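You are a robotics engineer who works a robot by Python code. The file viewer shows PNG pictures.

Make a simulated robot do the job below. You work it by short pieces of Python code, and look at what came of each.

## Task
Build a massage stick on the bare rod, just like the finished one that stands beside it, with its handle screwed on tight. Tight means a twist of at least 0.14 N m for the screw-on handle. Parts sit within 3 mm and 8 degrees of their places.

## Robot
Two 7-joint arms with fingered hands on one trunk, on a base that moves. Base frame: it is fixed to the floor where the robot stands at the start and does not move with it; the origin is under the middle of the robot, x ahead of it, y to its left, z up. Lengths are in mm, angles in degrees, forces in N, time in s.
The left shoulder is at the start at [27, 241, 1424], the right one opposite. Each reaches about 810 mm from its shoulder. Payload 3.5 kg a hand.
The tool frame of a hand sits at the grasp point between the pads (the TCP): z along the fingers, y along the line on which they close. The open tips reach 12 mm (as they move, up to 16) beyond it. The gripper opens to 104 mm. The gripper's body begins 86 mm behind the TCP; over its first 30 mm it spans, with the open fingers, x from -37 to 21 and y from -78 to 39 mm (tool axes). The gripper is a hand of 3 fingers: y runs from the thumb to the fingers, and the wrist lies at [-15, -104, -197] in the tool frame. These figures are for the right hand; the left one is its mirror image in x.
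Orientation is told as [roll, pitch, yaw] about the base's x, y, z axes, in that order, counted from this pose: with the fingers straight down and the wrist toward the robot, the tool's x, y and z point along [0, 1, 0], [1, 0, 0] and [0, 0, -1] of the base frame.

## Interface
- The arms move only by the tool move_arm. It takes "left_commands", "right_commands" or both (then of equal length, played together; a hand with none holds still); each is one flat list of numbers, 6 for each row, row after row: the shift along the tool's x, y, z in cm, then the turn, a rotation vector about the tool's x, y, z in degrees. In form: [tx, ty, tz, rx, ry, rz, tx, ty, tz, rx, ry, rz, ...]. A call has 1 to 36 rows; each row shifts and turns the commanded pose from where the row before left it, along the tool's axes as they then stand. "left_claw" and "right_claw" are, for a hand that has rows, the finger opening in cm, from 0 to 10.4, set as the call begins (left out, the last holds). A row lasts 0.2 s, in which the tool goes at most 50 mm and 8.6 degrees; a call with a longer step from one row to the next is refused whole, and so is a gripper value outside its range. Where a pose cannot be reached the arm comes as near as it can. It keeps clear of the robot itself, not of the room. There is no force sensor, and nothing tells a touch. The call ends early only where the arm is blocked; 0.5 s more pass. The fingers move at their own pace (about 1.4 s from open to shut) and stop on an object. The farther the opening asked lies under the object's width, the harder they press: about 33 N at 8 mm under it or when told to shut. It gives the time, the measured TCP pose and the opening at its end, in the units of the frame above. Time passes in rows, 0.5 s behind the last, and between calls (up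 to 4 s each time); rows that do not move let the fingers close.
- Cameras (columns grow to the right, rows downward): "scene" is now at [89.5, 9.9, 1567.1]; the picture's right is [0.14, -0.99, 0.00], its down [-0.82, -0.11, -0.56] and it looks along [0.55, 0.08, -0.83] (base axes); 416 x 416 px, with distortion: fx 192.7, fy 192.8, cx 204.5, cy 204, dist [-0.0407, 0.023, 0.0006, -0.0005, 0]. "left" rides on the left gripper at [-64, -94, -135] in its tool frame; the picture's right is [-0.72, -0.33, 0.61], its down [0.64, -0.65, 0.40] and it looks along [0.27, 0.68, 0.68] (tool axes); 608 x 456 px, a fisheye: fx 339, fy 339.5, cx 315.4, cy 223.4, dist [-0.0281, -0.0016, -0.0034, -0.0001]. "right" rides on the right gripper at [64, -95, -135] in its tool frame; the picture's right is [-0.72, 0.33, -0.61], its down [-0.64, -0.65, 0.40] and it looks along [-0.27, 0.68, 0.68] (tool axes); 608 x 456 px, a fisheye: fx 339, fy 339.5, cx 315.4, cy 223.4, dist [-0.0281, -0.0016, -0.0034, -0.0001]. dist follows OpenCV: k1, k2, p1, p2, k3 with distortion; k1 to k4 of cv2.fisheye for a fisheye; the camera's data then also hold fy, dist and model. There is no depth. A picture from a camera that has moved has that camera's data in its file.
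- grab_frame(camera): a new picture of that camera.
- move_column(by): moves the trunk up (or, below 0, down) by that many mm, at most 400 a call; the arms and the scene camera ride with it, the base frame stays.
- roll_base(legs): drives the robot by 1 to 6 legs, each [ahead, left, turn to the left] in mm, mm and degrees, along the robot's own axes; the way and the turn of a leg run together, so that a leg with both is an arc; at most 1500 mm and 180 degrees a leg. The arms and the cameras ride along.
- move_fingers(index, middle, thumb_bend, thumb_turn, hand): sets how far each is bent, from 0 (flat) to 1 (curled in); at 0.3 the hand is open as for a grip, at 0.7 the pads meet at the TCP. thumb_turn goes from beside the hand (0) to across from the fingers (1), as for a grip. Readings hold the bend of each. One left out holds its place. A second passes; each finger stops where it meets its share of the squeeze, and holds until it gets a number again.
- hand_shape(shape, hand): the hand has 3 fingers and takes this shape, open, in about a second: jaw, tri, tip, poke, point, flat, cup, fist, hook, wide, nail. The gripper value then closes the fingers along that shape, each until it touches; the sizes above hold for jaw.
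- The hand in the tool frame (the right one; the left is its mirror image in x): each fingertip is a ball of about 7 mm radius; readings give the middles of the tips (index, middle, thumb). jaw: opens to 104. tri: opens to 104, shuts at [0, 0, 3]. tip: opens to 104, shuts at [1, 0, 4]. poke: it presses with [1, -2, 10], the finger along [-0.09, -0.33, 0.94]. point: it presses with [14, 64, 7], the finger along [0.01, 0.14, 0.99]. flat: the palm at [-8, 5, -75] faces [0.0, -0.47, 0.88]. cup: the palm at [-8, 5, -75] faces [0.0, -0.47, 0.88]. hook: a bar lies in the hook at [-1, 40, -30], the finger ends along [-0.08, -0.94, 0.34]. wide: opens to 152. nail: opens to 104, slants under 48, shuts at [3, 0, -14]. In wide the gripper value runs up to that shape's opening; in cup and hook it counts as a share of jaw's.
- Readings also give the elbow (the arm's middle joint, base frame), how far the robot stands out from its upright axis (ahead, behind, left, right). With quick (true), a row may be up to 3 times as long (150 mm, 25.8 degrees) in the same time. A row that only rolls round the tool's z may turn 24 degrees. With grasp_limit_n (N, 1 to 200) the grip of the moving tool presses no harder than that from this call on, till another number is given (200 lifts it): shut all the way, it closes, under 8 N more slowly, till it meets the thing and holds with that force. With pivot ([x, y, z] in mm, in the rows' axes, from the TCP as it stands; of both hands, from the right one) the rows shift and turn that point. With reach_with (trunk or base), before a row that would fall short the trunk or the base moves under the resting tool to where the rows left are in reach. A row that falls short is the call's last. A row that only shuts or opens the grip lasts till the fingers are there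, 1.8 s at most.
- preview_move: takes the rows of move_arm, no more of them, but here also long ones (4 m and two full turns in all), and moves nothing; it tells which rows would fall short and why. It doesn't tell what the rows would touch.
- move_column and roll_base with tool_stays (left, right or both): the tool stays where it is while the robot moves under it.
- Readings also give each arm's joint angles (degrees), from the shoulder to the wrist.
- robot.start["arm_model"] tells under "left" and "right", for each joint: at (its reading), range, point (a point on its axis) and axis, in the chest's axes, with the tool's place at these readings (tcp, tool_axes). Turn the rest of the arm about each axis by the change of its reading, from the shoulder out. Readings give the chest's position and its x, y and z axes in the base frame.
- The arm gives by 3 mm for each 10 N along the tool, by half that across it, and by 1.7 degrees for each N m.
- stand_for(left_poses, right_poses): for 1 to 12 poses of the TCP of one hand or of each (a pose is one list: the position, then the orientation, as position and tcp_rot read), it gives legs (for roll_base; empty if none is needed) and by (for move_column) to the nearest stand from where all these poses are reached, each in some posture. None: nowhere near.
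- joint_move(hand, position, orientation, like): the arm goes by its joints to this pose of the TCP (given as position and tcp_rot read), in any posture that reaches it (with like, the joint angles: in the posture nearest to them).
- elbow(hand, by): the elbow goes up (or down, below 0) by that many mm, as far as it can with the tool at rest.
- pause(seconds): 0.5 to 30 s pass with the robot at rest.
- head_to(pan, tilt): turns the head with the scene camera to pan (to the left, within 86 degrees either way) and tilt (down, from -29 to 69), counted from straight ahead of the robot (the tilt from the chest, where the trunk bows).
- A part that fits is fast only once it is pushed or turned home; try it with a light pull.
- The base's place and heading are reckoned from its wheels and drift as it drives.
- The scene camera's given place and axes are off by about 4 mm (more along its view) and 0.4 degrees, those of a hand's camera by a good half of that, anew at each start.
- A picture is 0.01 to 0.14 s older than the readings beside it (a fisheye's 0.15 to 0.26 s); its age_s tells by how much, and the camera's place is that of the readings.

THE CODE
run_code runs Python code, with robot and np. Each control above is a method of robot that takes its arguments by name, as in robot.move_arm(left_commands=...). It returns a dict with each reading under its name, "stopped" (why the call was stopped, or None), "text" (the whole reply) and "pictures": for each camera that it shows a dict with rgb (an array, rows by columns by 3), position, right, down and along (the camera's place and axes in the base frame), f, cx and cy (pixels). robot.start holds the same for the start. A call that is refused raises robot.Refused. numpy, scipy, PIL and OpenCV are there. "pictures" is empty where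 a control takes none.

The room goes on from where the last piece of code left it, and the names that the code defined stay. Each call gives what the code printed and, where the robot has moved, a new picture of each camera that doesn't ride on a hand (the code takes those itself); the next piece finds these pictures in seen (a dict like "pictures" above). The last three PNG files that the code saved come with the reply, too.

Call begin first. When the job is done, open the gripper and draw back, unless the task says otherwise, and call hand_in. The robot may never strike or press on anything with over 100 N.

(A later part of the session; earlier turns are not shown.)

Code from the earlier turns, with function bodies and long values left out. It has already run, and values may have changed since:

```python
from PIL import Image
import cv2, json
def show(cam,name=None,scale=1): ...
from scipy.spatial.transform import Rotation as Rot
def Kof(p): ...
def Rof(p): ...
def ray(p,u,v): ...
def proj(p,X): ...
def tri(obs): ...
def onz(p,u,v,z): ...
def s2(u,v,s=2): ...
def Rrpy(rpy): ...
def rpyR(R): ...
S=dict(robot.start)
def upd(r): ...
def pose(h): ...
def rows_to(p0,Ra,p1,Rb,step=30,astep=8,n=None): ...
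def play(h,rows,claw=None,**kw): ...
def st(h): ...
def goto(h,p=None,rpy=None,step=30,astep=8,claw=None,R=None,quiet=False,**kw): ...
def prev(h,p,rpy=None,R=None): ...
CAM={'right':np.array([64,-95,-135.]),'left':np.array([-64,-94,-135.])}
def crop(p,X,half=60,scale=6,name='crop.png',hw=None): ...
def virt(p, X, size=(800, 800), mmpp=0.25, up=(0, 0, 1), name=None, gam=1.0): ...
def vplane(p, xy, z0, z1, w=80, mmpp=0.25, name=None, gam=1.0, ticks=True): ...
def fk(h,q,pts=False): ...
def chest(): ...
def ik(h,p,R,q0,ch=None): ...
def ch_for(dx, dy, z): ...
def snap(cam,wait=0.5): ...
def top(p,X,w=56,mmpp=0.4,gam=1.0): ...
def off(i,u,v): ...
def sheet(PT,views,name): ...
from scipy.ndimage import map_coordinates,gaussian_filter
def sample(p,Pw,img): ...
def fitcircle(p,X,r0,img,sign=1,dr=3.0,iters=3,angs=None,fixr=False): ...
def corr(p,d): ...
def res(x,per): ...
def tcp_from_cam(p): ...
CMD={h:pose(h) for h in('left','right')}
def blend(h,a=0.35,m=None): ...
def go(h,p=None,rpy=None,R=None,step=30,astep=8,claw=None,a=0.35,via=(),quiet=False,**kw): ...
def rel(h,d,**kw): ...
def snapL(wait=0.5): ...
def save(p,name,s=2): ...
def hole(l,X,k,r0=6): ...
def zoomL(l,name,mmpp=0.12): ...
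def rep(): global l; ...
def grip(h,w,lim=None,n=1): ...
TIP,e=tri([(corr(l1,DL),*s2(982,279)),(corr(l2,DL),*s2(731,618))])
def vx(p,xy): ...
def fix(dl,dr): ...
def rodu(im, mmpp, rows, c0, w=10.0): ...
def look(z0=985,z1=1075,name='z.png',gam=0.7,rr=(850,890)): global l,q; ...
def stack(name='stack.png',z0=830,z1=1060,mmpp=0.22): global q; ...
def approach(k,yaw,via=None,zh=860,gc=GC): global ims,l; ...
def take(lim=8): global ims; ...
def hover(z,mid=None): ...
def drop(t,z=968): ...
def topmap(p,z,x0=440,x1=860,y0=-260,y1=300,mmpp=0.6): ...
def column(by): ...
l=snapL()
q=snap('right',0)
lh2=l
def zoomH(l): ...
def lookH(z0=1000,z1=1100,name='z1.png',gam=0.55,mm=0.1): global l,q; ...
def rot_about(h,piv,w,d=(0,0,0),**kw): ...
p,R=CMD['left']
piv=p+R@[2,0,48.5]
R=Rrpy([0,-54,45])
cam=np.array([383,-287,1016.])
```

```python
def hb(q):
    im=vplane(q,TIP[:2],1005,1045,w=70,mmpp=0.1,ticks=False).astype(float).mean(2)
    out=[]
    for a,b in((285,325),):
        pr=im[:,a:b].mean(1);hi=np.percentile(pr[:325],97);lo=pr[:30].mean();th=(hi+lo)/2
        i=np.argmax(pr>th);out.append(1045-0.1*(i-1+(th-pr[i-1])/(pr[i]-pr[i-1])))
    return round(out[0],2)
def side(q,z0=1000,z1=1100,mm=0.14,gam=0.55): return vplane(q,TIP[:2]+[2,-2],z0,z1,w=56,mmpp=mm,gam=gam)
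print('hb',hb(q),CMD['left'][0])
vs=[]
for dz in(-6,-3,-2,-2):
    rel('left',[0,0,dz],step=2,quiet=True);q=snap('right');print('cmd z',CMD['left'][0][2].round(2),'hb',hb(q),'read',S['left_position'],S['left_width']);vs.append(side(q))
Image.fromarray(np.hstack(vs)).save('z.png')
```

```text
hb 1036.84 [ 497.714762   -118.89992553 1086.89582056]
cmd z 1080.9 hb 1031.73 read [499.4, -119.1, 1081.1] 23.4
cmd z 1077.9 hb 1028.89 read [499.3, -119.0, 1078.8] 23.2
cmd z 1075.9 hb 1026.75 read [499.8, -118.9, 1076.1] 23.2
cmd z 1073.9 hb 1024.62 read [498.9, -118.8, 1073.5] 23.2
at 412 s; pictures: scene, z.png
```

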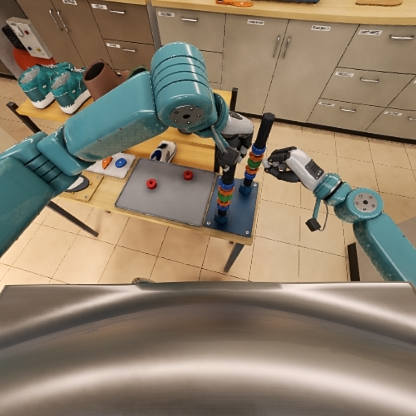

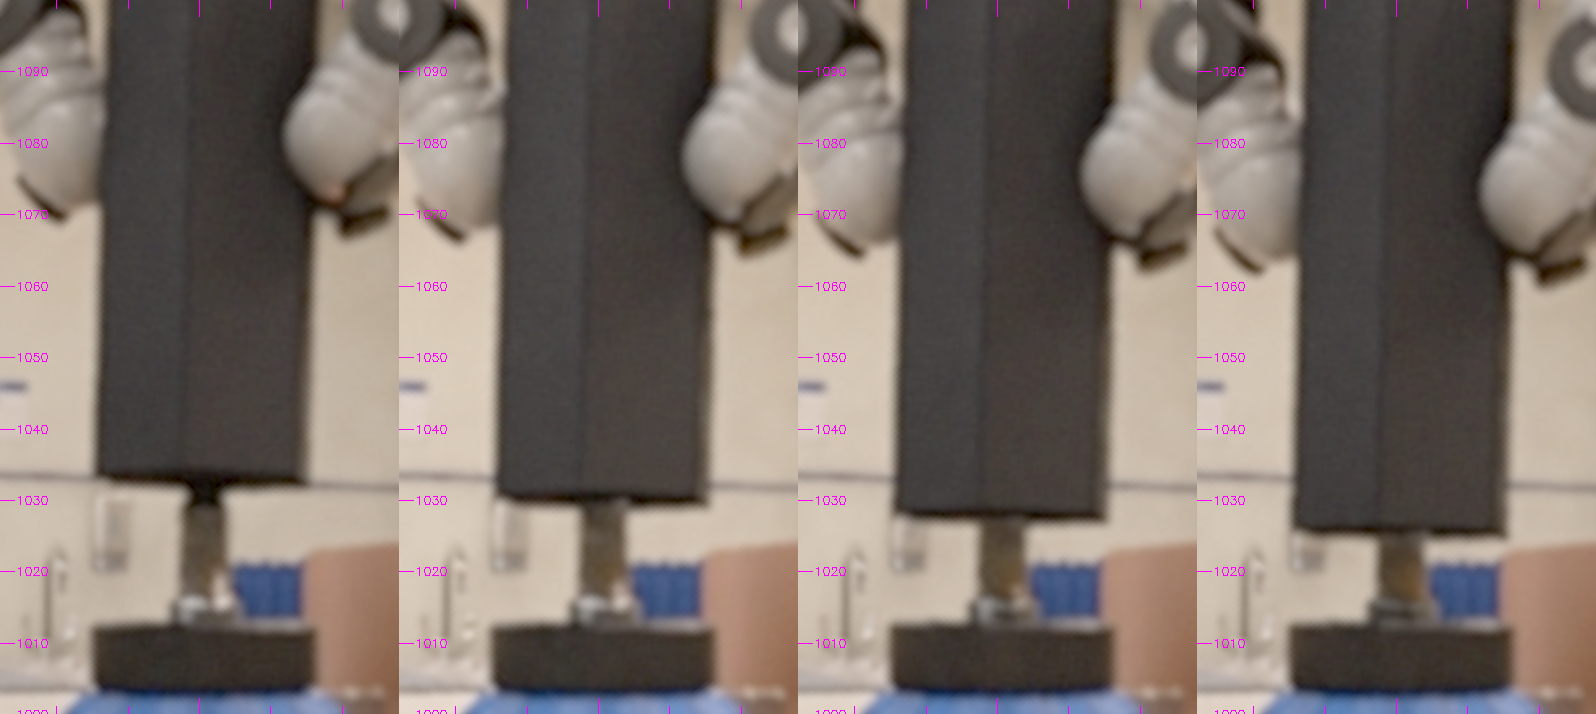

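```python
vs=[];prevh=hb(q)
for i in range(5):
    rel('left',[0,0,-1.5],step=2,quiet=True);q=snap('right');h=hb(q);print('cmd z',CMD['left'][0][2].round(2),'hb',h,'read',S['left_position'],S['left_width']);vs.append(side(q))
    if prevh-h<0.7: break
    prevh=h
Image.fromarray(np.hstack(vs)).save('z.png')
```

```text
cmd z 1072.4 hb 1023.05 read [498.4, -119.3, 1071.2] 23.2
cmd z 1070.9 hb 1021.48 read [499.2, -118.6, 1070.7] 23.2
cmd z 1069.4 hb 1021.41 read [498.5, -119.0, 1069.8] 23.1
at 415 s; pictures: scene, z.png
```

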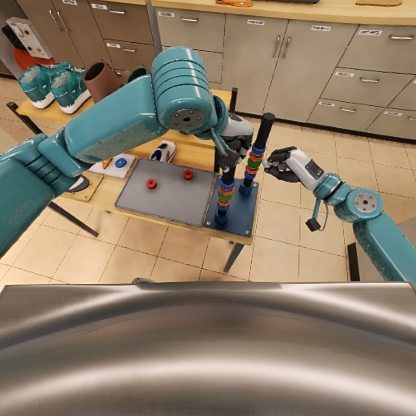

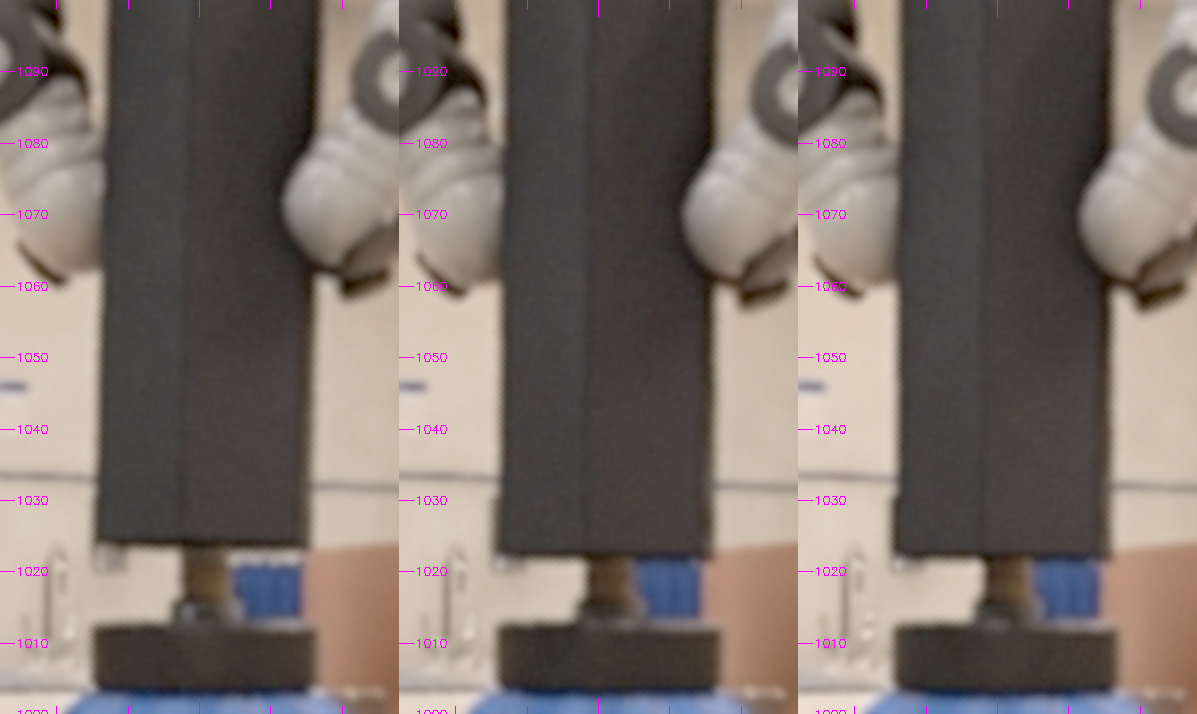

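```python
p,R=CMD['left'];AX=p+R@[2.3,-1.0,3.5];print('axis',AX)
def arc_rows(h,ang,dz,astep=6,ax=None):
    ax=AX if ax is None else ax
    p,R=CMD[h];n=max(1,int(np.ceil(abs(ang)/astep)));rows=[];c=np.r_[ax[:2],0]
    Q=Rot.from_euler('z',ang/n,degrees=True).as_matrix()
    for i in range(n):
        p2=c+Q@(p-c)+[0,0,dz/n];R2=Q@R;rows+=rows_to(p,R,p2,R2,n=1);p,R=p2,R2
    return rows,p,R
def arc(ang,dz=0,astep=6,claw=None,quiet=False,**kw):
    rows,p,R=arc_rows('left',ang,dz,astep);r=play('left',rows,claw,**kw);CMD['left']=(p,R)
    if r.get('stopped') or 'short' in r['text']: print(r['text'][:500]);raise RuntimeError('arc ended early')
    if not quiet: print('arc cmd',p.round(1),rpyR(R).round(1),'read',S['left_position'],S['left_tcp_rot'],'w',S['left_width'],'q',np.round(S['left_joint angles']).astype(int).tolist(),[x[-18:] for x in r['text'].split('\n') if 'allow' in x])
    return r
for a in(-80,-120,60,75):
    rows,_,_=arc_rows('left',a,0,8);print(a,robot.preview_move(left_commands=[float(x) for r_ in rows for x in r_])['text'].split('\n')[0])
vs=[side(q)]
for i in range(2):
    arc(-30,-0.15);q=snap('right');print('hb',hb(q),S['left_fingertips']);vs.append(side(q))
Image.fromarray(np.hstack(vs)).save('z.png')
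```

```text
axis [ 498.54609918 -116.61227781 1065.84398352]
-80 every row is in reach
-120 every row is in reach
60 every row is in reach
75 every row is in reach
arc cmd [ 496.7 -118.2 1069.2] [ -1.5   0.4 -74.9] read [497.4, -119.4, 1070.6] [-1.4, 0.3, -75.0] w 23.1 q [69, 15, -62, 106, 68, -79, 6] ['f: [130.0, -170.0]']
hb 1021.37 [[-5.6, 17.1, 4.0], [11.1, 17.4, 4.0], [0.0, -19.5, 2.5]]
arc cmd [ 496.1 -117.  1069.1] [  -1.5    0.4 -104.9] read [496.6, -116.8, 1069.7] [-1.7, 0.3, -104.8] w 23.1 q [71, 11, -60, 92, 87, -83, -31] ['f: [100.0, -200.0]']
hb 1021.21 [[-5.6, 17.1, 4.0], [11.1, 17.4, 4.0], [0.0, -19.5, 2.5]]
at 419 s; pictures: scene, z.png
```

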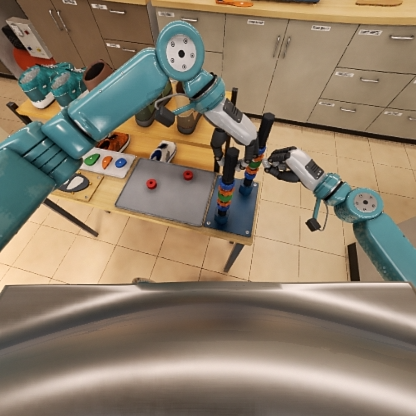

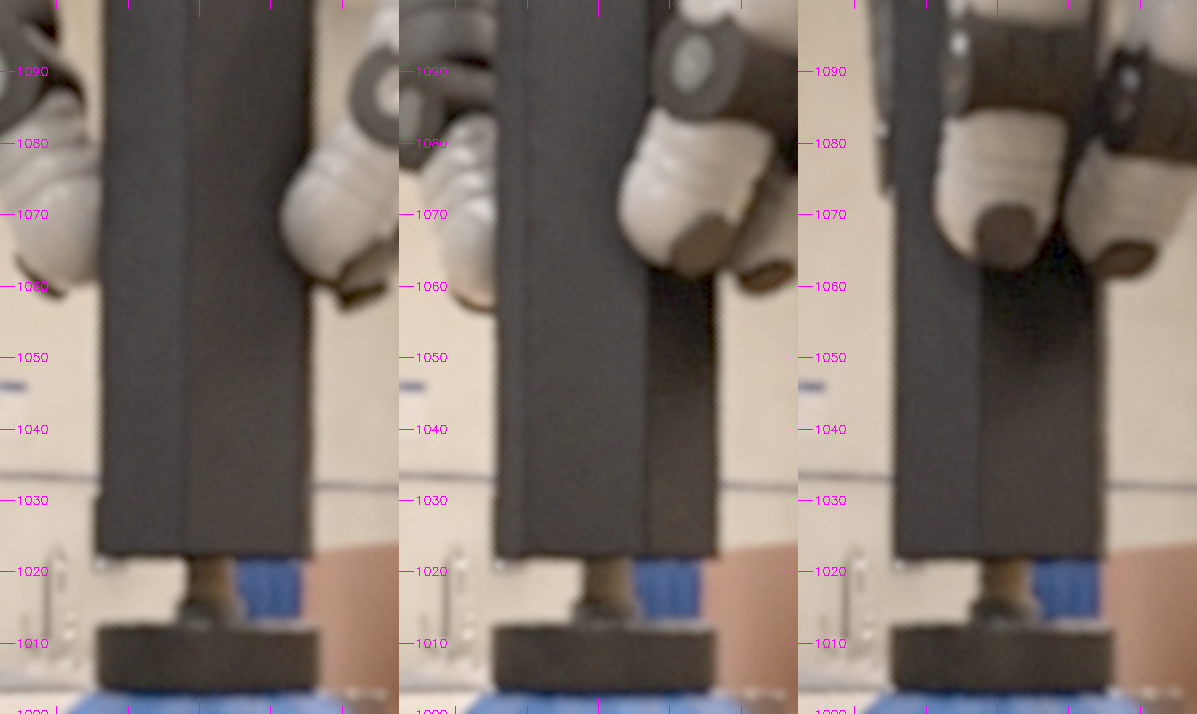

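```python
def rodc(q):
    im=vplane(q,TIP[:2],1005.5,1010.5,w=70,mmpp=0.1,ticks=False).astype(float).mean(2).mean(0)
    th=(im[330:440].mean()+np.percentile(im,85))/2;idx=np.where(im[180:600]<th)[0];return (idx.min()+idx.max())/2+180
vs=[]
def chk(tag=''):
    global q
    q=snap('right');print(tag,'hb',hb(q),'ring u',rodc(q),'w',S['left_width'],S['left_fingertips']);vs.append(side(q))
arc(-60,-0.2);chk('end')
grip('left',4.4);chk('open')
rel('left',[0,0,1.0],quiet=True)
arc(180,0,astep=8);chk('back')
Image.fromarray(np.hstack(vs)).save('z.png');l=snapL(0);save(l,'left.png')
```

```text
arc cmd [ 497.  -114.7 1068.9] [  -1.5    0.4 -164.9] read [496.5, -115.5, 1071.5] [-1.7, 0.3, -165.2] w 23.1 q [88, -6, -80, 56, 115, -104, -97] ['of: [40.0, -260.0]']
end hb 1021.07 ring u 411.0 w 23.1 [[-5.6, 17.1, 4.0], [11.1, 17.4, 4.0], [0.0, -19.5, 2.5]]
open hb 1021.06 ring u 412.0 w 43.6 [[-5.8, 28.8, 4.3], [10.9, 28.8, 4.7], [-1.0, -29.5, 2.9]]
arc cmd [ 500.1 -118.5 1069.9] [-1.5  0.4 15.1] read [499.9, -120.2, 1071.5] [-1.3, 0.6, 15.1] w 43.6 q [103, -1, -97, 106, 65, -99, 122] ['of: [240.0, -80.0]']
back hb 1021.02 ring u 412.0 w 43.6 [[-5.8, 28.8, 4.3], [10.9, 28.8, 4.7], [-1.0, -29.5, 2.9]]
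at 430 s; pictures: scene, z.png, left.png
```

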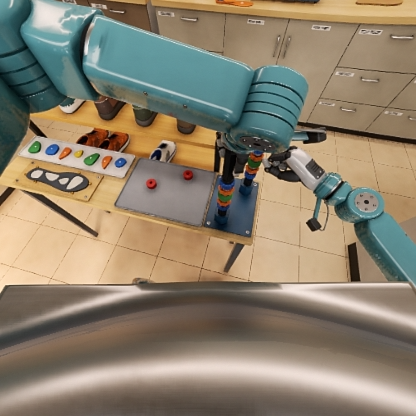

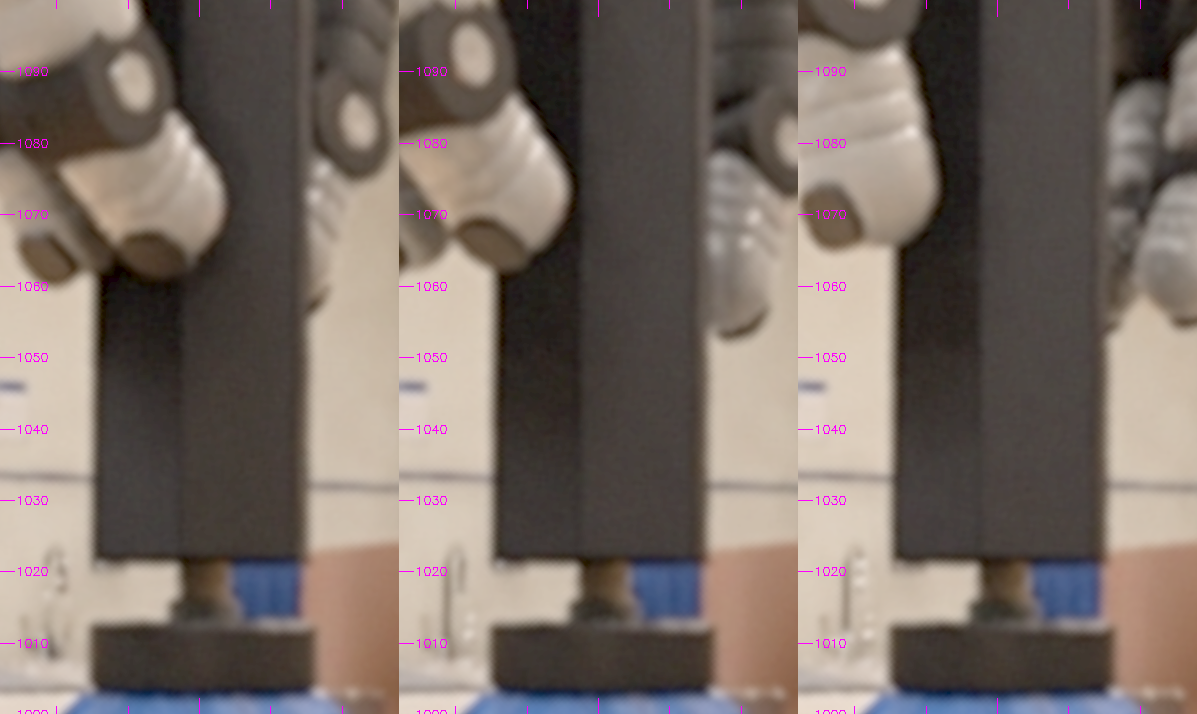

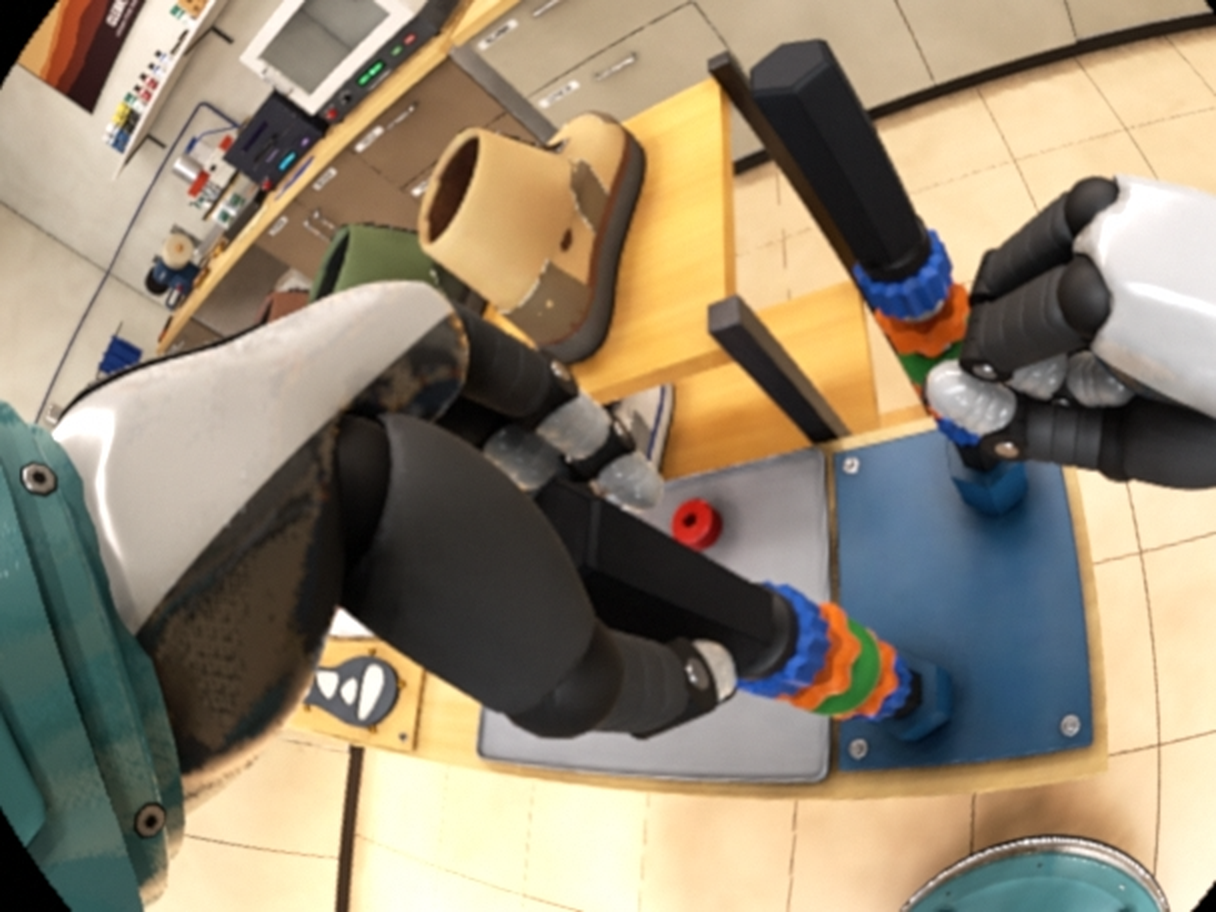

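```python
vs=[];total=120
def stroke(lim=15,dz=-0.7):
    global total
    grip('left',0,lim)
    arc(-180,dz,astep=8,quiet=True);total+=180;chk('closed %d'%total)
    grip('left',4.4)
    arc(180,0,astep=8,quiet=True)
for i in range(2): stroke()
chk('back');print(CMD['left'][0],S['left_position'],S['left_tcp_rot'],S['clock'])
Image.fromarray(np.hstack(vs)).save('z.png')
```

```text
closed 300 hb 1021.08 ring u 427.0 w 19.9 [[-5.8, 14.0, 3.0], [10.8, 17.4, 4.0], [-0.3, -18.6, 3.4]]
closed 480 hb 1020.4 ring u 428.5 w 19.0 [[-8.3, 14.0, 2.2], [10.6, 16.9, 4.1], [0.3, -18.5, 3.3]]
back hb 1019.97 ring u 409.5 w 43.1 [[-7.2, 29.5, 4.1], [11.5, 29.5, 4.0], [-0.3, -30.2, 2.8]]
[ 500.11159163 -118.47606079 1068.49582056] [503.3, -119.0, 1069.8] [-1.5, 0.7, 14.9] 456.8
at 457 s; pictures: scene, z.png
```

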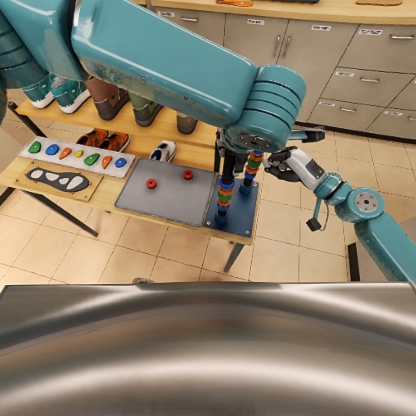

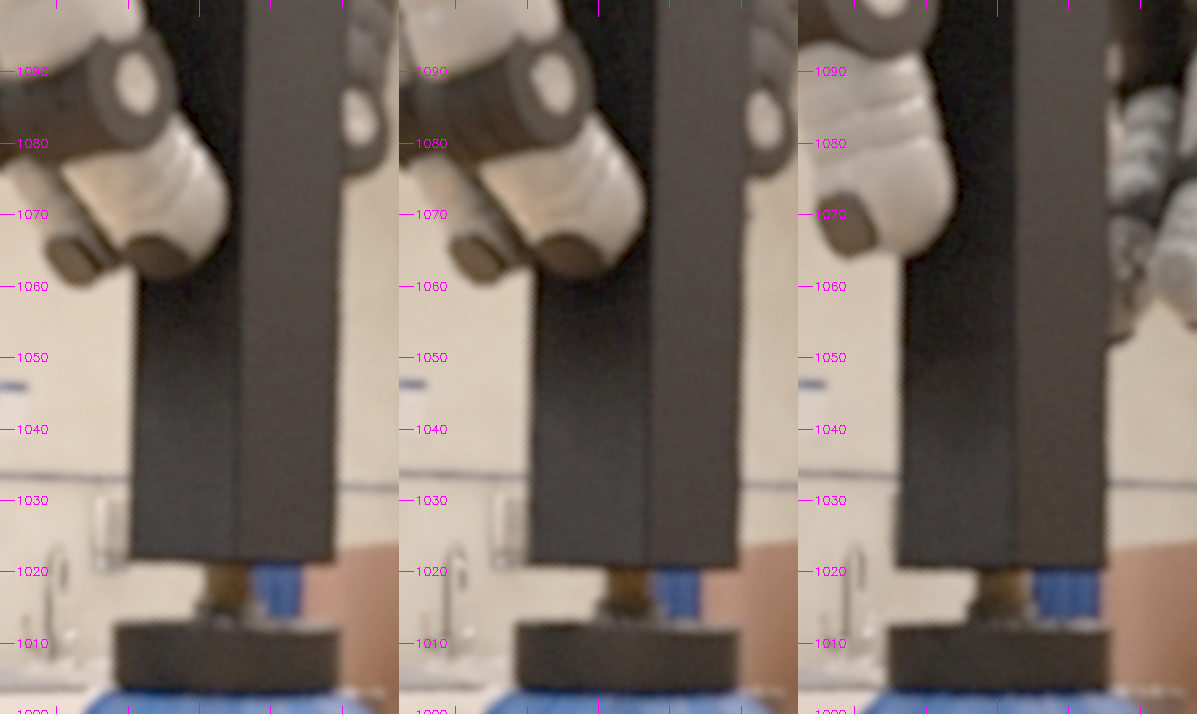

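```python
def toolmap(l,zt,w=50,mmpp=0.125,gam=0.5,c=(2.3,-1)):
    # view rectified on the tool plane z=zt; tool y up, tool x to the left
    t,Rt=tcp_from_cam(l['raw']);n=int(w/mmpp);uu,vv=np.meshgrid(np.arange(n)-n/2,np.arange(n)-n/2)
    Pt=np.stack([c[0]-uu*mmpp,c[1]-vv*mmpp,0*uu+zt],-1);m=proj(l,(t+Pt.reshape(-1,3)@Rt.T)).reshape(n,n,2).astype(np.float32)
    im=cv2.remap(l['rgb'],m[...,0],m[...,1],cv2.INTER_CUBIC);im=np.ascontiguousarray((255*(im/255.)**gam).astype(np.uint8))
    for k in range(6):
        a=np.radians(60*k);cv2.circle(im,(int(n/2+15.2*np.cos(a)/mmpp),int(n/2+15.2*np.sin(a)/mmpp)),2,(0,255,0),-1)
    cv2.drawMarker(im,(n//2,n//2),(0,255,0),0,10);return im
cols=[np.vstack([toolmap(lh2,-36.5),toolmap(lh2,48.5)])];LO=[]
for i in range(4):
    if i: arc(-60,0,astep=8)
    l=snapL();LO.append(l);print(tcp_from_cam(l['raw'])[0].round(1),CMD['left'][0].round(1))
    cols.append(np.vstack([toolmap(l,-36.5),toolmap(l,48.5)]))
Image.fromarray(np.hstack(cols)).save('z.png')
```

```text
[ 502.5 -118.7 1069.5] [ 500.1 -118.5 1068.5]
arc cmd [ 497.7 -118.9 1068.5] [ -1.5   0.4 -44.9] read [499.3, -120.0, 1068.8] [-1.6, 0.6, -45.0] w 43.1 q [108, 16, -105, 114, 65, -53, 66] ['f: [160.0, -140.0]']
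[ 499.9 -120.1 1070.8] [ 497.7 -118.9 1068.5]
arc cmd [ 496.1 -117.  1068.5] [  -1.5    0.4 -104.9] read [497.9, -117.6, 1069.7] [-1.9, -0.1, -105.0] w 43.1 q [95, 16, -92, 91, 113, -58, -37] ['f: [100.0, -200.0]']
[ 498.4 -118.2 1068.7] [ 496.1 -117.  1068.5]
arc cmd [ 497.  -114.7 1068.5] [  -1.5    0.4 -164.9] read [498.7, -115.7, 1070.0] [-1.6, 0.3, -165.1] w 43.1 q [93, -6, -88, 55, 124, -100, -100] ['of: [40.0, -260.0]']
[ 498.7 -116.9 1069.7] [ 497.  -114.7 1068.5]
at 465 s; pictures: scene, z.png
```

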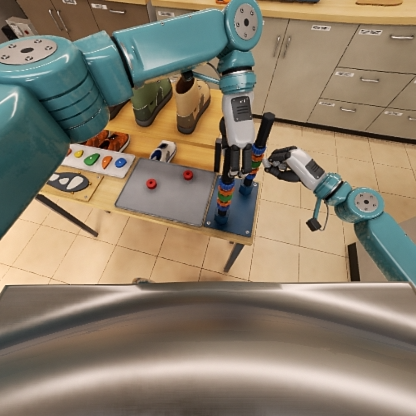

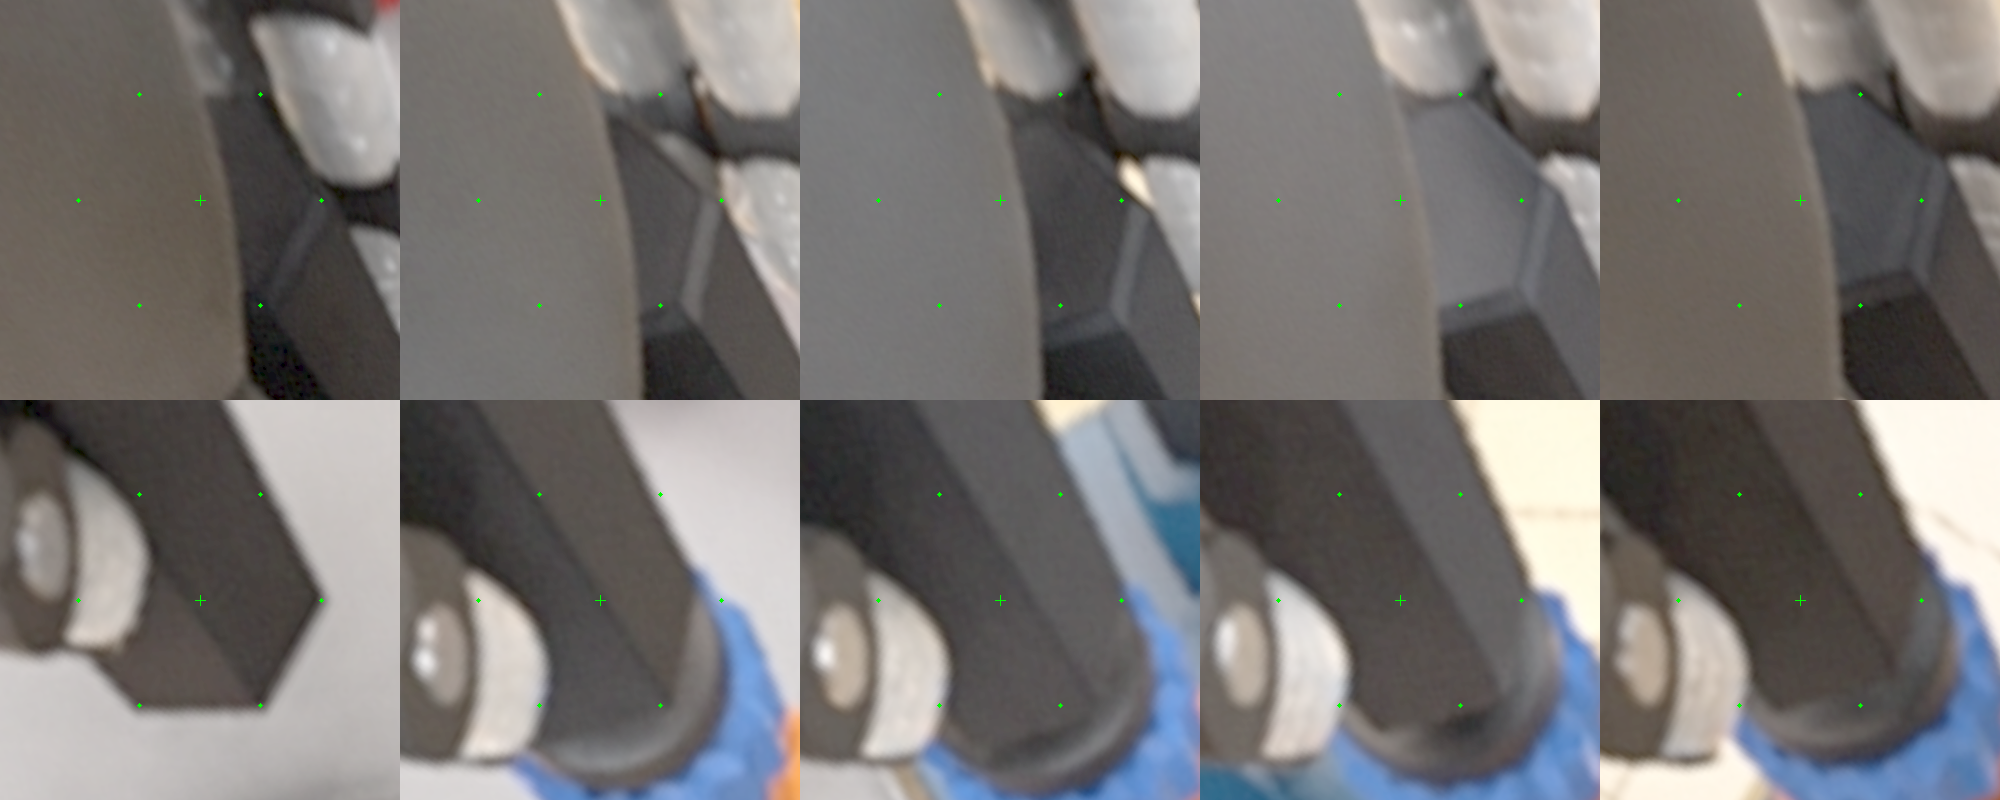

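```python
def spin(q,zr=(1032,1052),dbg=False):
    xy=TIP[:2]+[2,-2];im=vplane(q,xy,zr[0],zr[1],w=56,mmpp=0.1,ticks=False).astype(float).mean(2);pr=np.median(im,0)
    th=(pr[200:360].mean()+np.percentile(pr,90))/2;dark=np.where(pr[60:520]<th)[0]+60;a,b=dark.min(),dark.max()
    g=np.abs(np.gradient(gaussian_filter(im.mean(0),4)));c=(a+b)/2;lo,hi=int(c-92),int(c+92);j=lo+g[lo:hi].argmax()
    s=(j-c)*0.1;D=np.linalg.norm(q['position'][:2]-xy);az=np.degrees(np.arctan2(*(q['position'][:2]-xy)[::-1]))
    phi=np.degrees(np.arcsin(s/15.3*(D-14.5)/D))
    return dict(flat=round(((az+phi+30)+60)%60-60,1),c=round((c-280)*0.1,2),w=round((b-a)*0.1,1),g=round(g[j],2))
def rodc(q):
    im=vplane(q,TIP[:2]+[2,-2],1005.5,1010.5,w=56,mmpp=0.1,ticks=False).astype(float).mean(2).mean(0)
    th=(im[230:330].mean()+np.percentile(im,85))/2;idx=np.where(im[70:500]<th)[0];return round(((idx.min()+idx.max())/2+70-280)*0.1,2)
def chk(tag=''):
    global q
    q=snap('right');sp=spin(q);print(tag,'yaw %.1f'%rpyR(CMD['left'][1])[2],'hb',hb(q),'ring',rodc(q),sp,'w',S['left_width'],S['left_fingertips']);vs.append(side(q));return sp
vs=[];sp=chk('open')
rel('left',[-2.1,0.9,0],quiet=True);AX=AX+[-2.1,0.9,0]
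def yaw(): return rpyR(CMD['left'][1])[2]
def match(flat,near=-30): return flat+60*np.round((near-flat)/60)
arc(match(sp['flat'])-yaw(),0,astep=8);l=snapL();cols=[np.vstack([toolmap(l,-36.5),toolmap(l,48.5)])]
grip('left',0,15);chk('closed');l=snapL(0);cols.append(np.vstack([toolmap(l,-36.5),toolmap(l,48.5)]))
arc(-60,-0.25,astep=8,quiet=True);chk('mid')
arc(-60,-0.25,astep=8,quiet=True);chk('end');total+=120;l=snapL(0);cols.append(np.vstack([toolmap(l,-36.5),toolmap(l,48.5)]))
grip('left',4.4);sp=chk('open');l=snapL(0);cols.append(np.vstack([toolmap(l,-36.5),toolmap(l,48.5)]))
Image.fromarray(np.hstack(cols)).save('z.png');Image.fromarray(np.hstack(vs)).save('z1.png')
```

```text
open yaw -164.9 hb 1020.0 ring 3.1 {'flat': np.float64(-27.9), 'c': np.float64(0.75), 'w': np.float64(29.5), 'g': np.float64(0.82)} w 43.1 [[-7.2, 29.5, 4.1], [11.5, 29.5, 4.0], [-0.3, -30.2, 2.8]]
arc cmd [ 496.3 -118.1 1068.5] [ -1.5   0.4 -27.9] read [499.9, -117.2, 1070.1] [-1.5, 0.4, -27.7] w 43.1 q [112, 11, -107, 116, 61, -63, 89] ['f: [180.0, -120.0]']
closed yaw -27.9 hb 1019.94 ring 3.35 {'flat': np.float64(-31.2), 'c': np.float64(1.2), 'w': np.float64(29.6), 'g': np.float64(0.63)} w 20.3 [[-6.1, 16.6, 4.2], [10.7, 17.2, 4.0], [-0.1, -21.0, 3.5]]
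mid yaw -87.9 hb 1019.67 ring 3.2 {'flat': np.float64(-29.8), 'c': np.float64(0.9), 'w': np.float64(29.8), 'g': np.float64(0.65)} w 20.4 [[-6.1, 16.6, 4.2], [10.7, 17.2, 4.0], [-1.3, -21.3, 3.2]]
end yaw -147.9 hb 1019.53 ring 3.45 {'flat': np.float64(-27.5), 'c': np.float64(1.35), 'w': np.float64(29.3), 'g': np.float64(0.47)} w 19.0 [[-6.1, 16.6, 4.2], [11.7, 16.4, 4.5], [-1.2, -19.4, 3.4]]
open yaw -147.9 hb 1019.6 ring 3.35 {'flat': np.float64(-27.7), 'c': np.float64(1.1), 'w': np.float64(29.6), 'g': np.float64(0.65)} w 42.6 [[-5.9, 29.7, 3.7], [10.7, 29.5, 4.4], [-0.6, -29.3, 3.3]]
at 480 s; pictures: scene, z.png, z1.png
```

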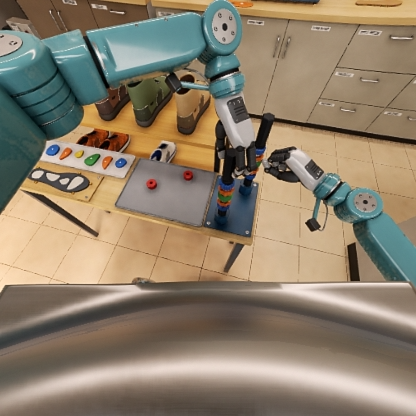

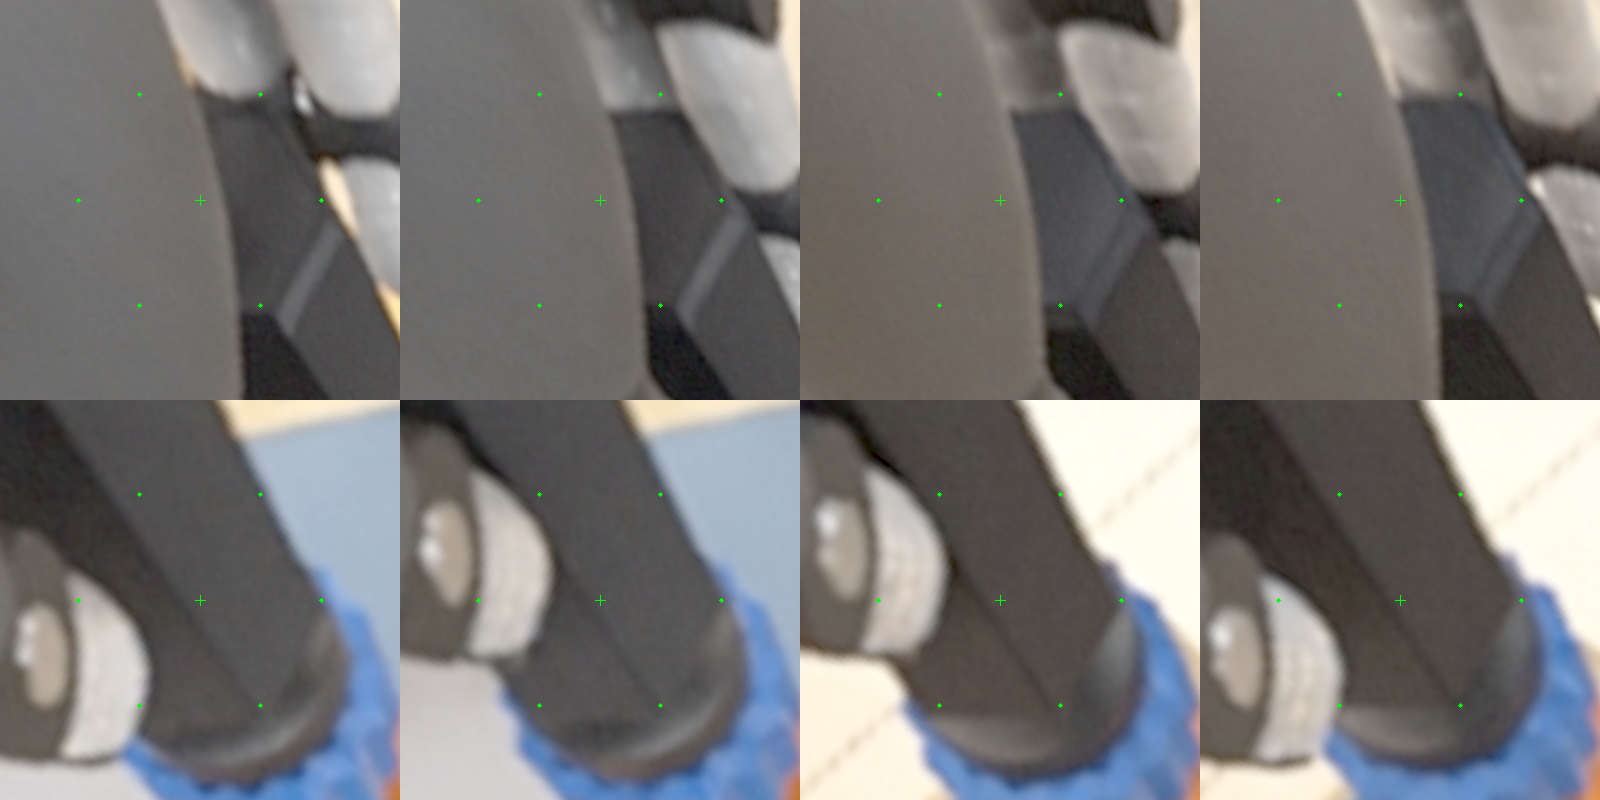

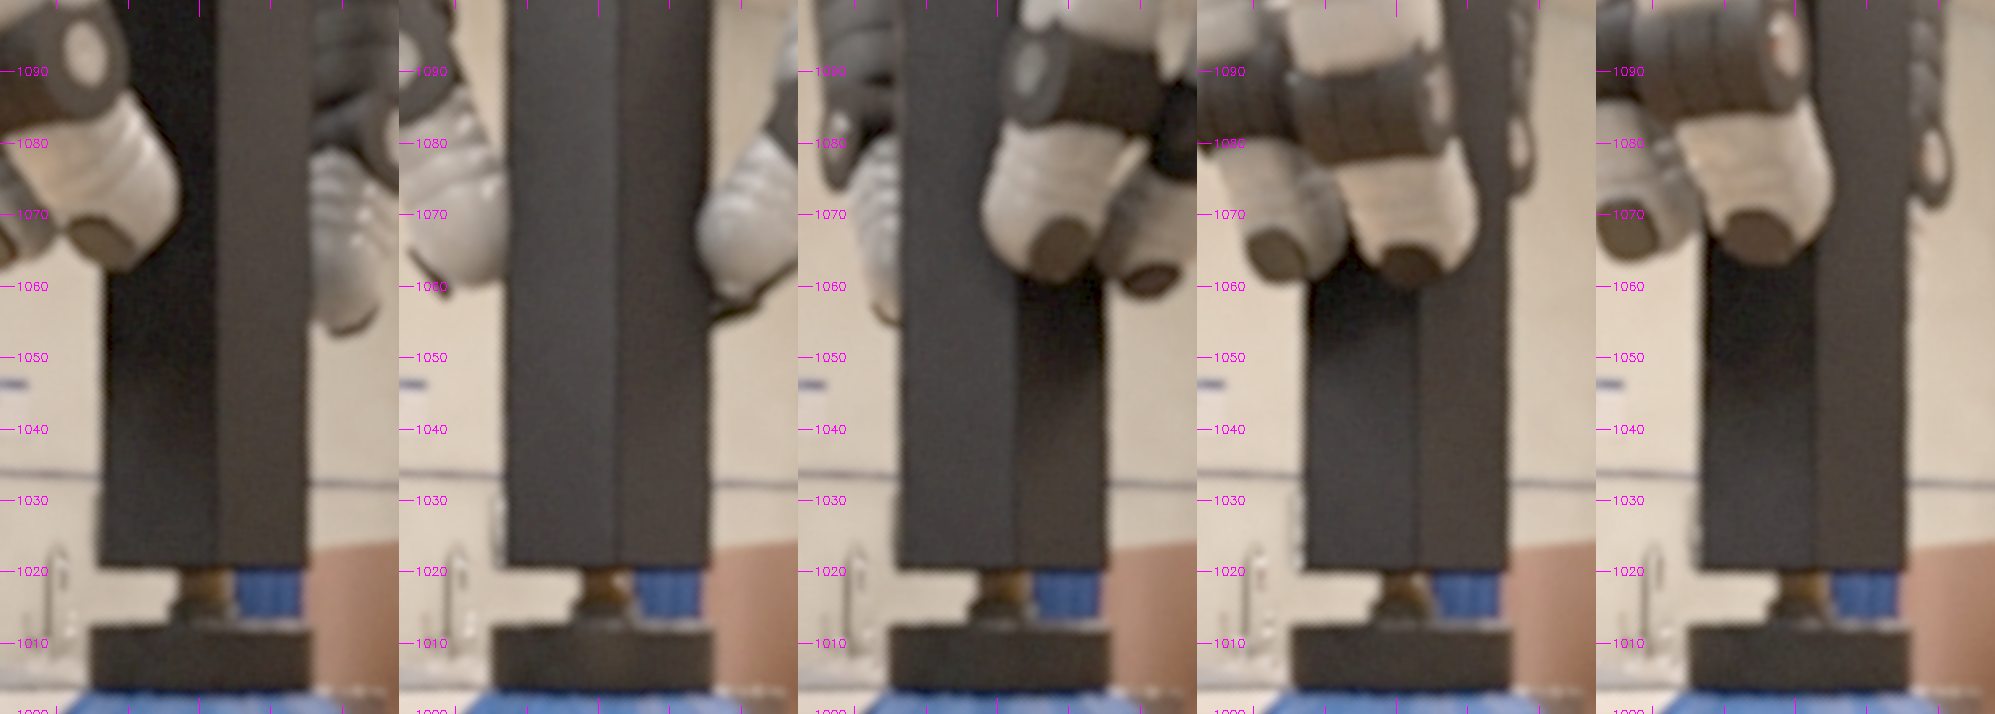

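```python
def stroke(lim=15,ang=120):
    global total,sp,l
    arc(match(sp['flat'])-yaw(),0,astep=8,quiet=True)
    l=snapL();cols.append(np.vstack([toolmap(l,-36.5),toolmap(l,48.5)]))
    grip('left',0,lim);f0=yaw()
    arc(-ang,-1.25*ang/360,astep=8,quiet=True);total+=ang;s1=chk('end %d'%total);vs.pop()
    grip('left',4.4);sp=chk('  open')
    lag=(sp['flat']-(f0-ang)+30)%60-30
    print('   lag %.1f'%lag);return abs(lag)<6 and abs(s1['c']-sp['c'])<1.3
vs=[];cols=[]
for i in range(4):
    if not stroke(): break
print(CMD['left'][0],S['left_position'],S['left_joint angles'],S['clock'])
Image.fromarray(np.hstack(cols)).save('z.png');Image.fromarray(np.hstack(vs)).save('z1.png')
```

```text
end 720 yaw -147.7 hb 1019.17 ring 4.1 {'flat': np.float64(-28.0), 'c': np.float64(2.6), 'w': np.float64(29.0), 'g': np.float64(0.48)} w 20.0 [[-6.2, 15.8, 4.8], [11.2, 14.7, 4.1], [1.0, -23.3, 2.9]]
  open yaw -147.7 hb 1019.17 ring 3.25 {'flat': np.float64(-28.4), 'c': np.float64(1.0), 'w': np.float64(29.4), 'g': np.float64(0.55)} w 43.8 [[-6.5, 29.5, 4.5], [12.0, 28.7, 3.1], [0.0, -30.3, 3.0]]
   lag -0.7
[ 494.39943404 -114.39485023 1067.57915389] [497.7, -114.7, 1069.6] [93.9, 1.4, -90.3, 65.4, 126.6, -87.3, -84.7] 491.2
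at 491 s; pictures: scene, z.png, z1.png
```

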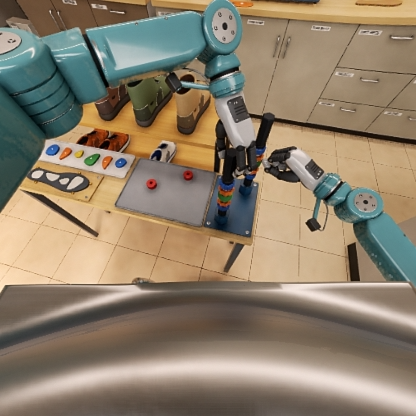

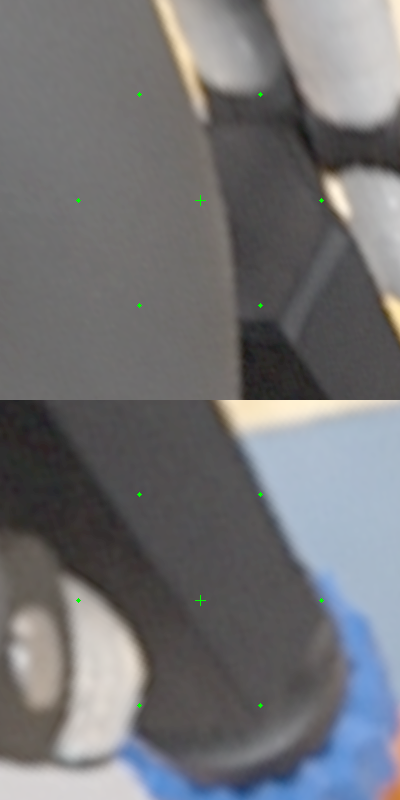

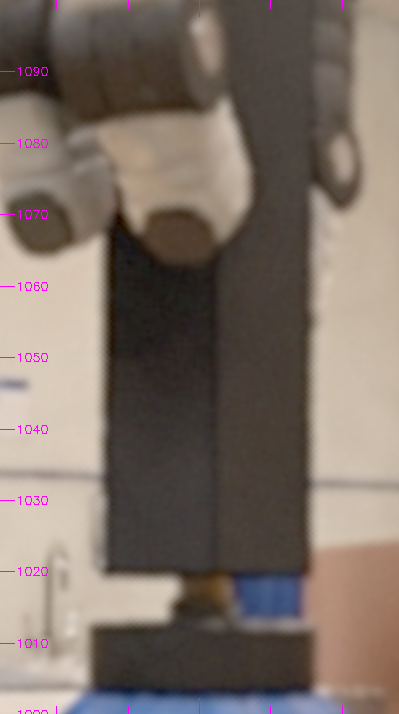

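```python
def shift(d):
    global AX
    rel('left',d,quiet=True);AX=AX+np.r_[d[:2],0]
def basemap(l,zt=57,w=64,mmpp=0.16):
    # ring region in a frame fixed to the hand but turned to the base axes
    t,Rt=tcp_from_cam(l['raw']);n=int(w/mmpp);uu,vv=np.meshgrid(np.arange(n)-n/2,np.arange(n)-n/2)
    c=t+Rt@[2.3,-1,3.5]+[0,0,-(zt-3.5)];Pw=c+mmpp*np.stack([-vv,-uu,0*uu],-1)
    m=proj(l,Pw.reshape(-1,3)).reshape(n,n,2).astype(np.float32);return cv2.remap(l['rgb'],m[...,0],m[...,1],cv2.INTER_CUBIC)
def blueness(im):
    f=im.astype(np.float32);return cv2.GaussianBlur((f[...,2]-f[...,0])/(f.sum(2)+30),(0,0),2)
arc(match(sp['flat'])-yaw(),0,astep=8,quiet=True);shift(np.array([-1.3,0.5,0]))
REF=snapL();REFZ=CMD['left'][0][2];print(S['left_position'],tcp_from_cam(REF['raw'])[0].round(1))
vs=[];grip('left',0,15);chk('closed')
arc(-60,-0.21,astep=8,quiet=True);chk('mid');arc(-60,-0.21,astep=8,quiet=True);chk('end');total+=120
grip('left',4.4);sp=chk('open')
arc(match(sp['flat'])-yaw(),REFZ-CMD['left'][0][2],astep=8,quiet=True);l=snapL();print(S['left_position'],tcp_from_cam(l['raw'])[0].round(1))
Image.fromarray(np.hstack([basemap(REF),basemap(l),toolmap(REF,48.5),toolmap(l,48.5)])).save('z.png')
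```

```text
[499.8, -118.2, 1069.0] [ 499.6 -118.7 1069.9]
closed yaw -28.4 hb 1019.19 ring 3.65 {'flat': np.float64(-32.4), 'c': np.float64(1.95), 'w': np.float64(29.5), 'g': np.float64(0.47)} w 20.3 [[-6.2, 17.2, 3.7], [11.5, 17.4, 4.7], [-0.3, -20.3, 3.1]]
mid yaw -88.4 hb 1018.89 ring 2.85 {'flat': np.float64(-34.3), 'c': np.float64(0.1), 'w': np.float64(29.0), 'g': np.float64(0.57)} w 19.6 [[-7.5, 18.0, 3.9], [12.2, 16.1, 4.2], [-0.3, -20.3, 3.1]]
end yaw -148.4 hb 1018.73 ring 0.0 {'flat': np.float64(-30.6), 'c': np.float64(0.25), 'w': np.float64(28.7), 'g': np.float64(0.44)} w 21.1 [[-6.5, 17.1, 3.5], [11.4, 15.7, 4.1], [-0.3, -20.3, 3.1]]
open yaw -148.4 hb 1018.74 ring 3.4 {'flat': np.float64(-30.8), 'c': np.float64(1.2), 'w': np.float64(29.0), 'g': np.float64(0.54)} w 42.1 [[-6.4, 29.0, 4.0], [11.4, 28.7, 3.8], [0.7, -29.2, 3.2]]
[500.3, -119.5, 1069.7] [ 501.  -119.  1070.3]
at 509 s; pictures: scene, z.png
```

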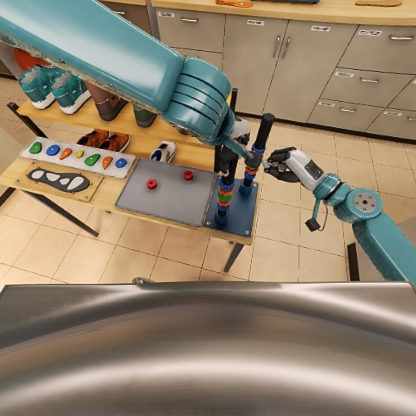

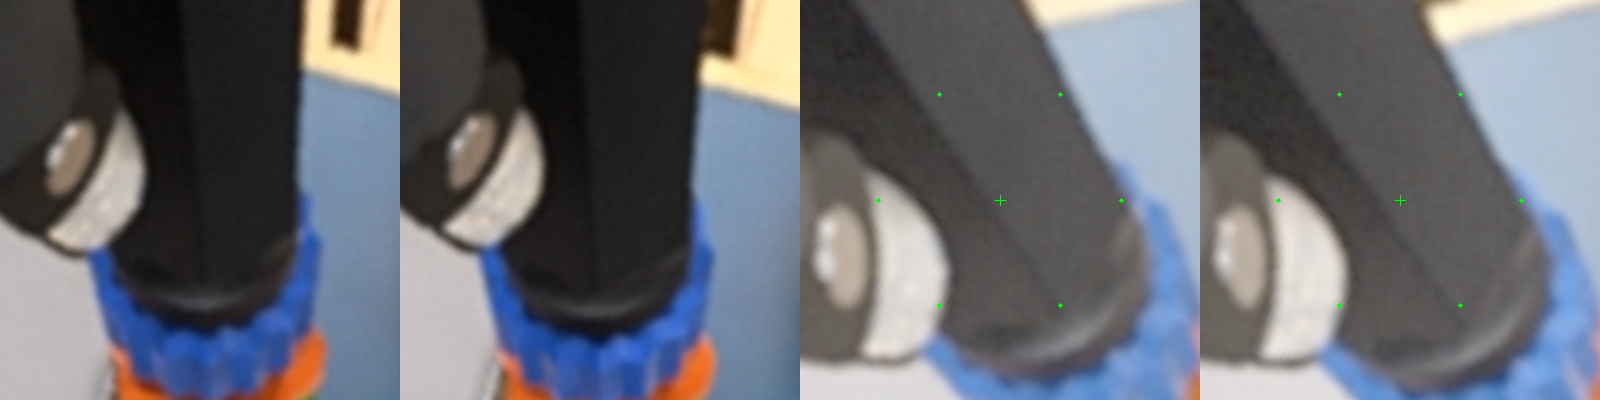

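```python
def drift(l):
    A=blueness(basemap(REF))[225:372,85:325];B=blueness(basemap(l))
    r=cv2.matchTemplate(B[200:400,55:355],A,cv2.TM_CCOEFF_NORMED);_,mx,_,(u,v)=cv2.minMaxLoc(r)
    return np.array([-(v-25)*0.16,-(u-30)*0.16,0]),round(mx,2)
def stroke(lim=15,ang=120):
    global total,sp,l
    dyaw=match(sp['flat'])-yaw()
    if abs(dyaw)>0.5: arc(dyaw,REFZ-CMD['left'][0][2],astep=8,quiet=True)
    l=snapL();d,mx=drift(l);print('drift',d.round(2),mx)
    if mx<0.85 or np.linalg.norm(d)>3.5: raise RuntimeError('bad match')
    shift(d)
    grip('left',0,lim);f0=yaw()
    arc(-ang,-1.25*ang/360,astep=8,quiet=True);total+=ang;s1=chk('end %d'%total);vs.pop()
    grip('left',4.4);sp=chk('  open')
    lag=(sp['flat']-(f0-ang)+30)%60-30
    print('   lag %.1f'%lag);return abs(lag)<6 and abs(s1['c']-sp['c'])<2.0
vs=[]
for i in range(4):
    if not stroke(): break
print(CMD['left'][0],S['left_position'],S['left_joint angles'],S['clock'])
Image.fromarray(np.hstack(vs)).save('z1.png')
```

```text
drift [-0.96  1.44  0.  ] 0.99
end 960 yaw -150.8 hb 1018.19 ring -1.0 {'flat': np.float64(-32.2), 'c': np.float64(-1.2), 'w': np.float64(28.6), 'g': np.float64(0.37)} w 20.0 [[-5.7, 17.2, 5.3], [10.7, 16.8, 3.8], [-0.5, -19.9, 3.4]]
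  open yaw -150.8 hb 1018.35 ring 3.4 {'flat': np.float64(-31.9), 'c': np.float64(1.1), 'w': np.float64(29.0), 'g': np.float64(0.45)} w 43.0 [[-6.4, 28.8, 4.8], [11.0, 28.9, 4.4], [-0.2, -30.0, 2.6]]
   lag -1.1
[ 492.21367391 -112.34609684 1067.16248723] [497.2, -112.9, 1069.6] [95.1, 0.7, -91.9, 64.2, 128.4, -88.6, -87.9] 517.6
at 518 s; pictures: scene, z1.png
```

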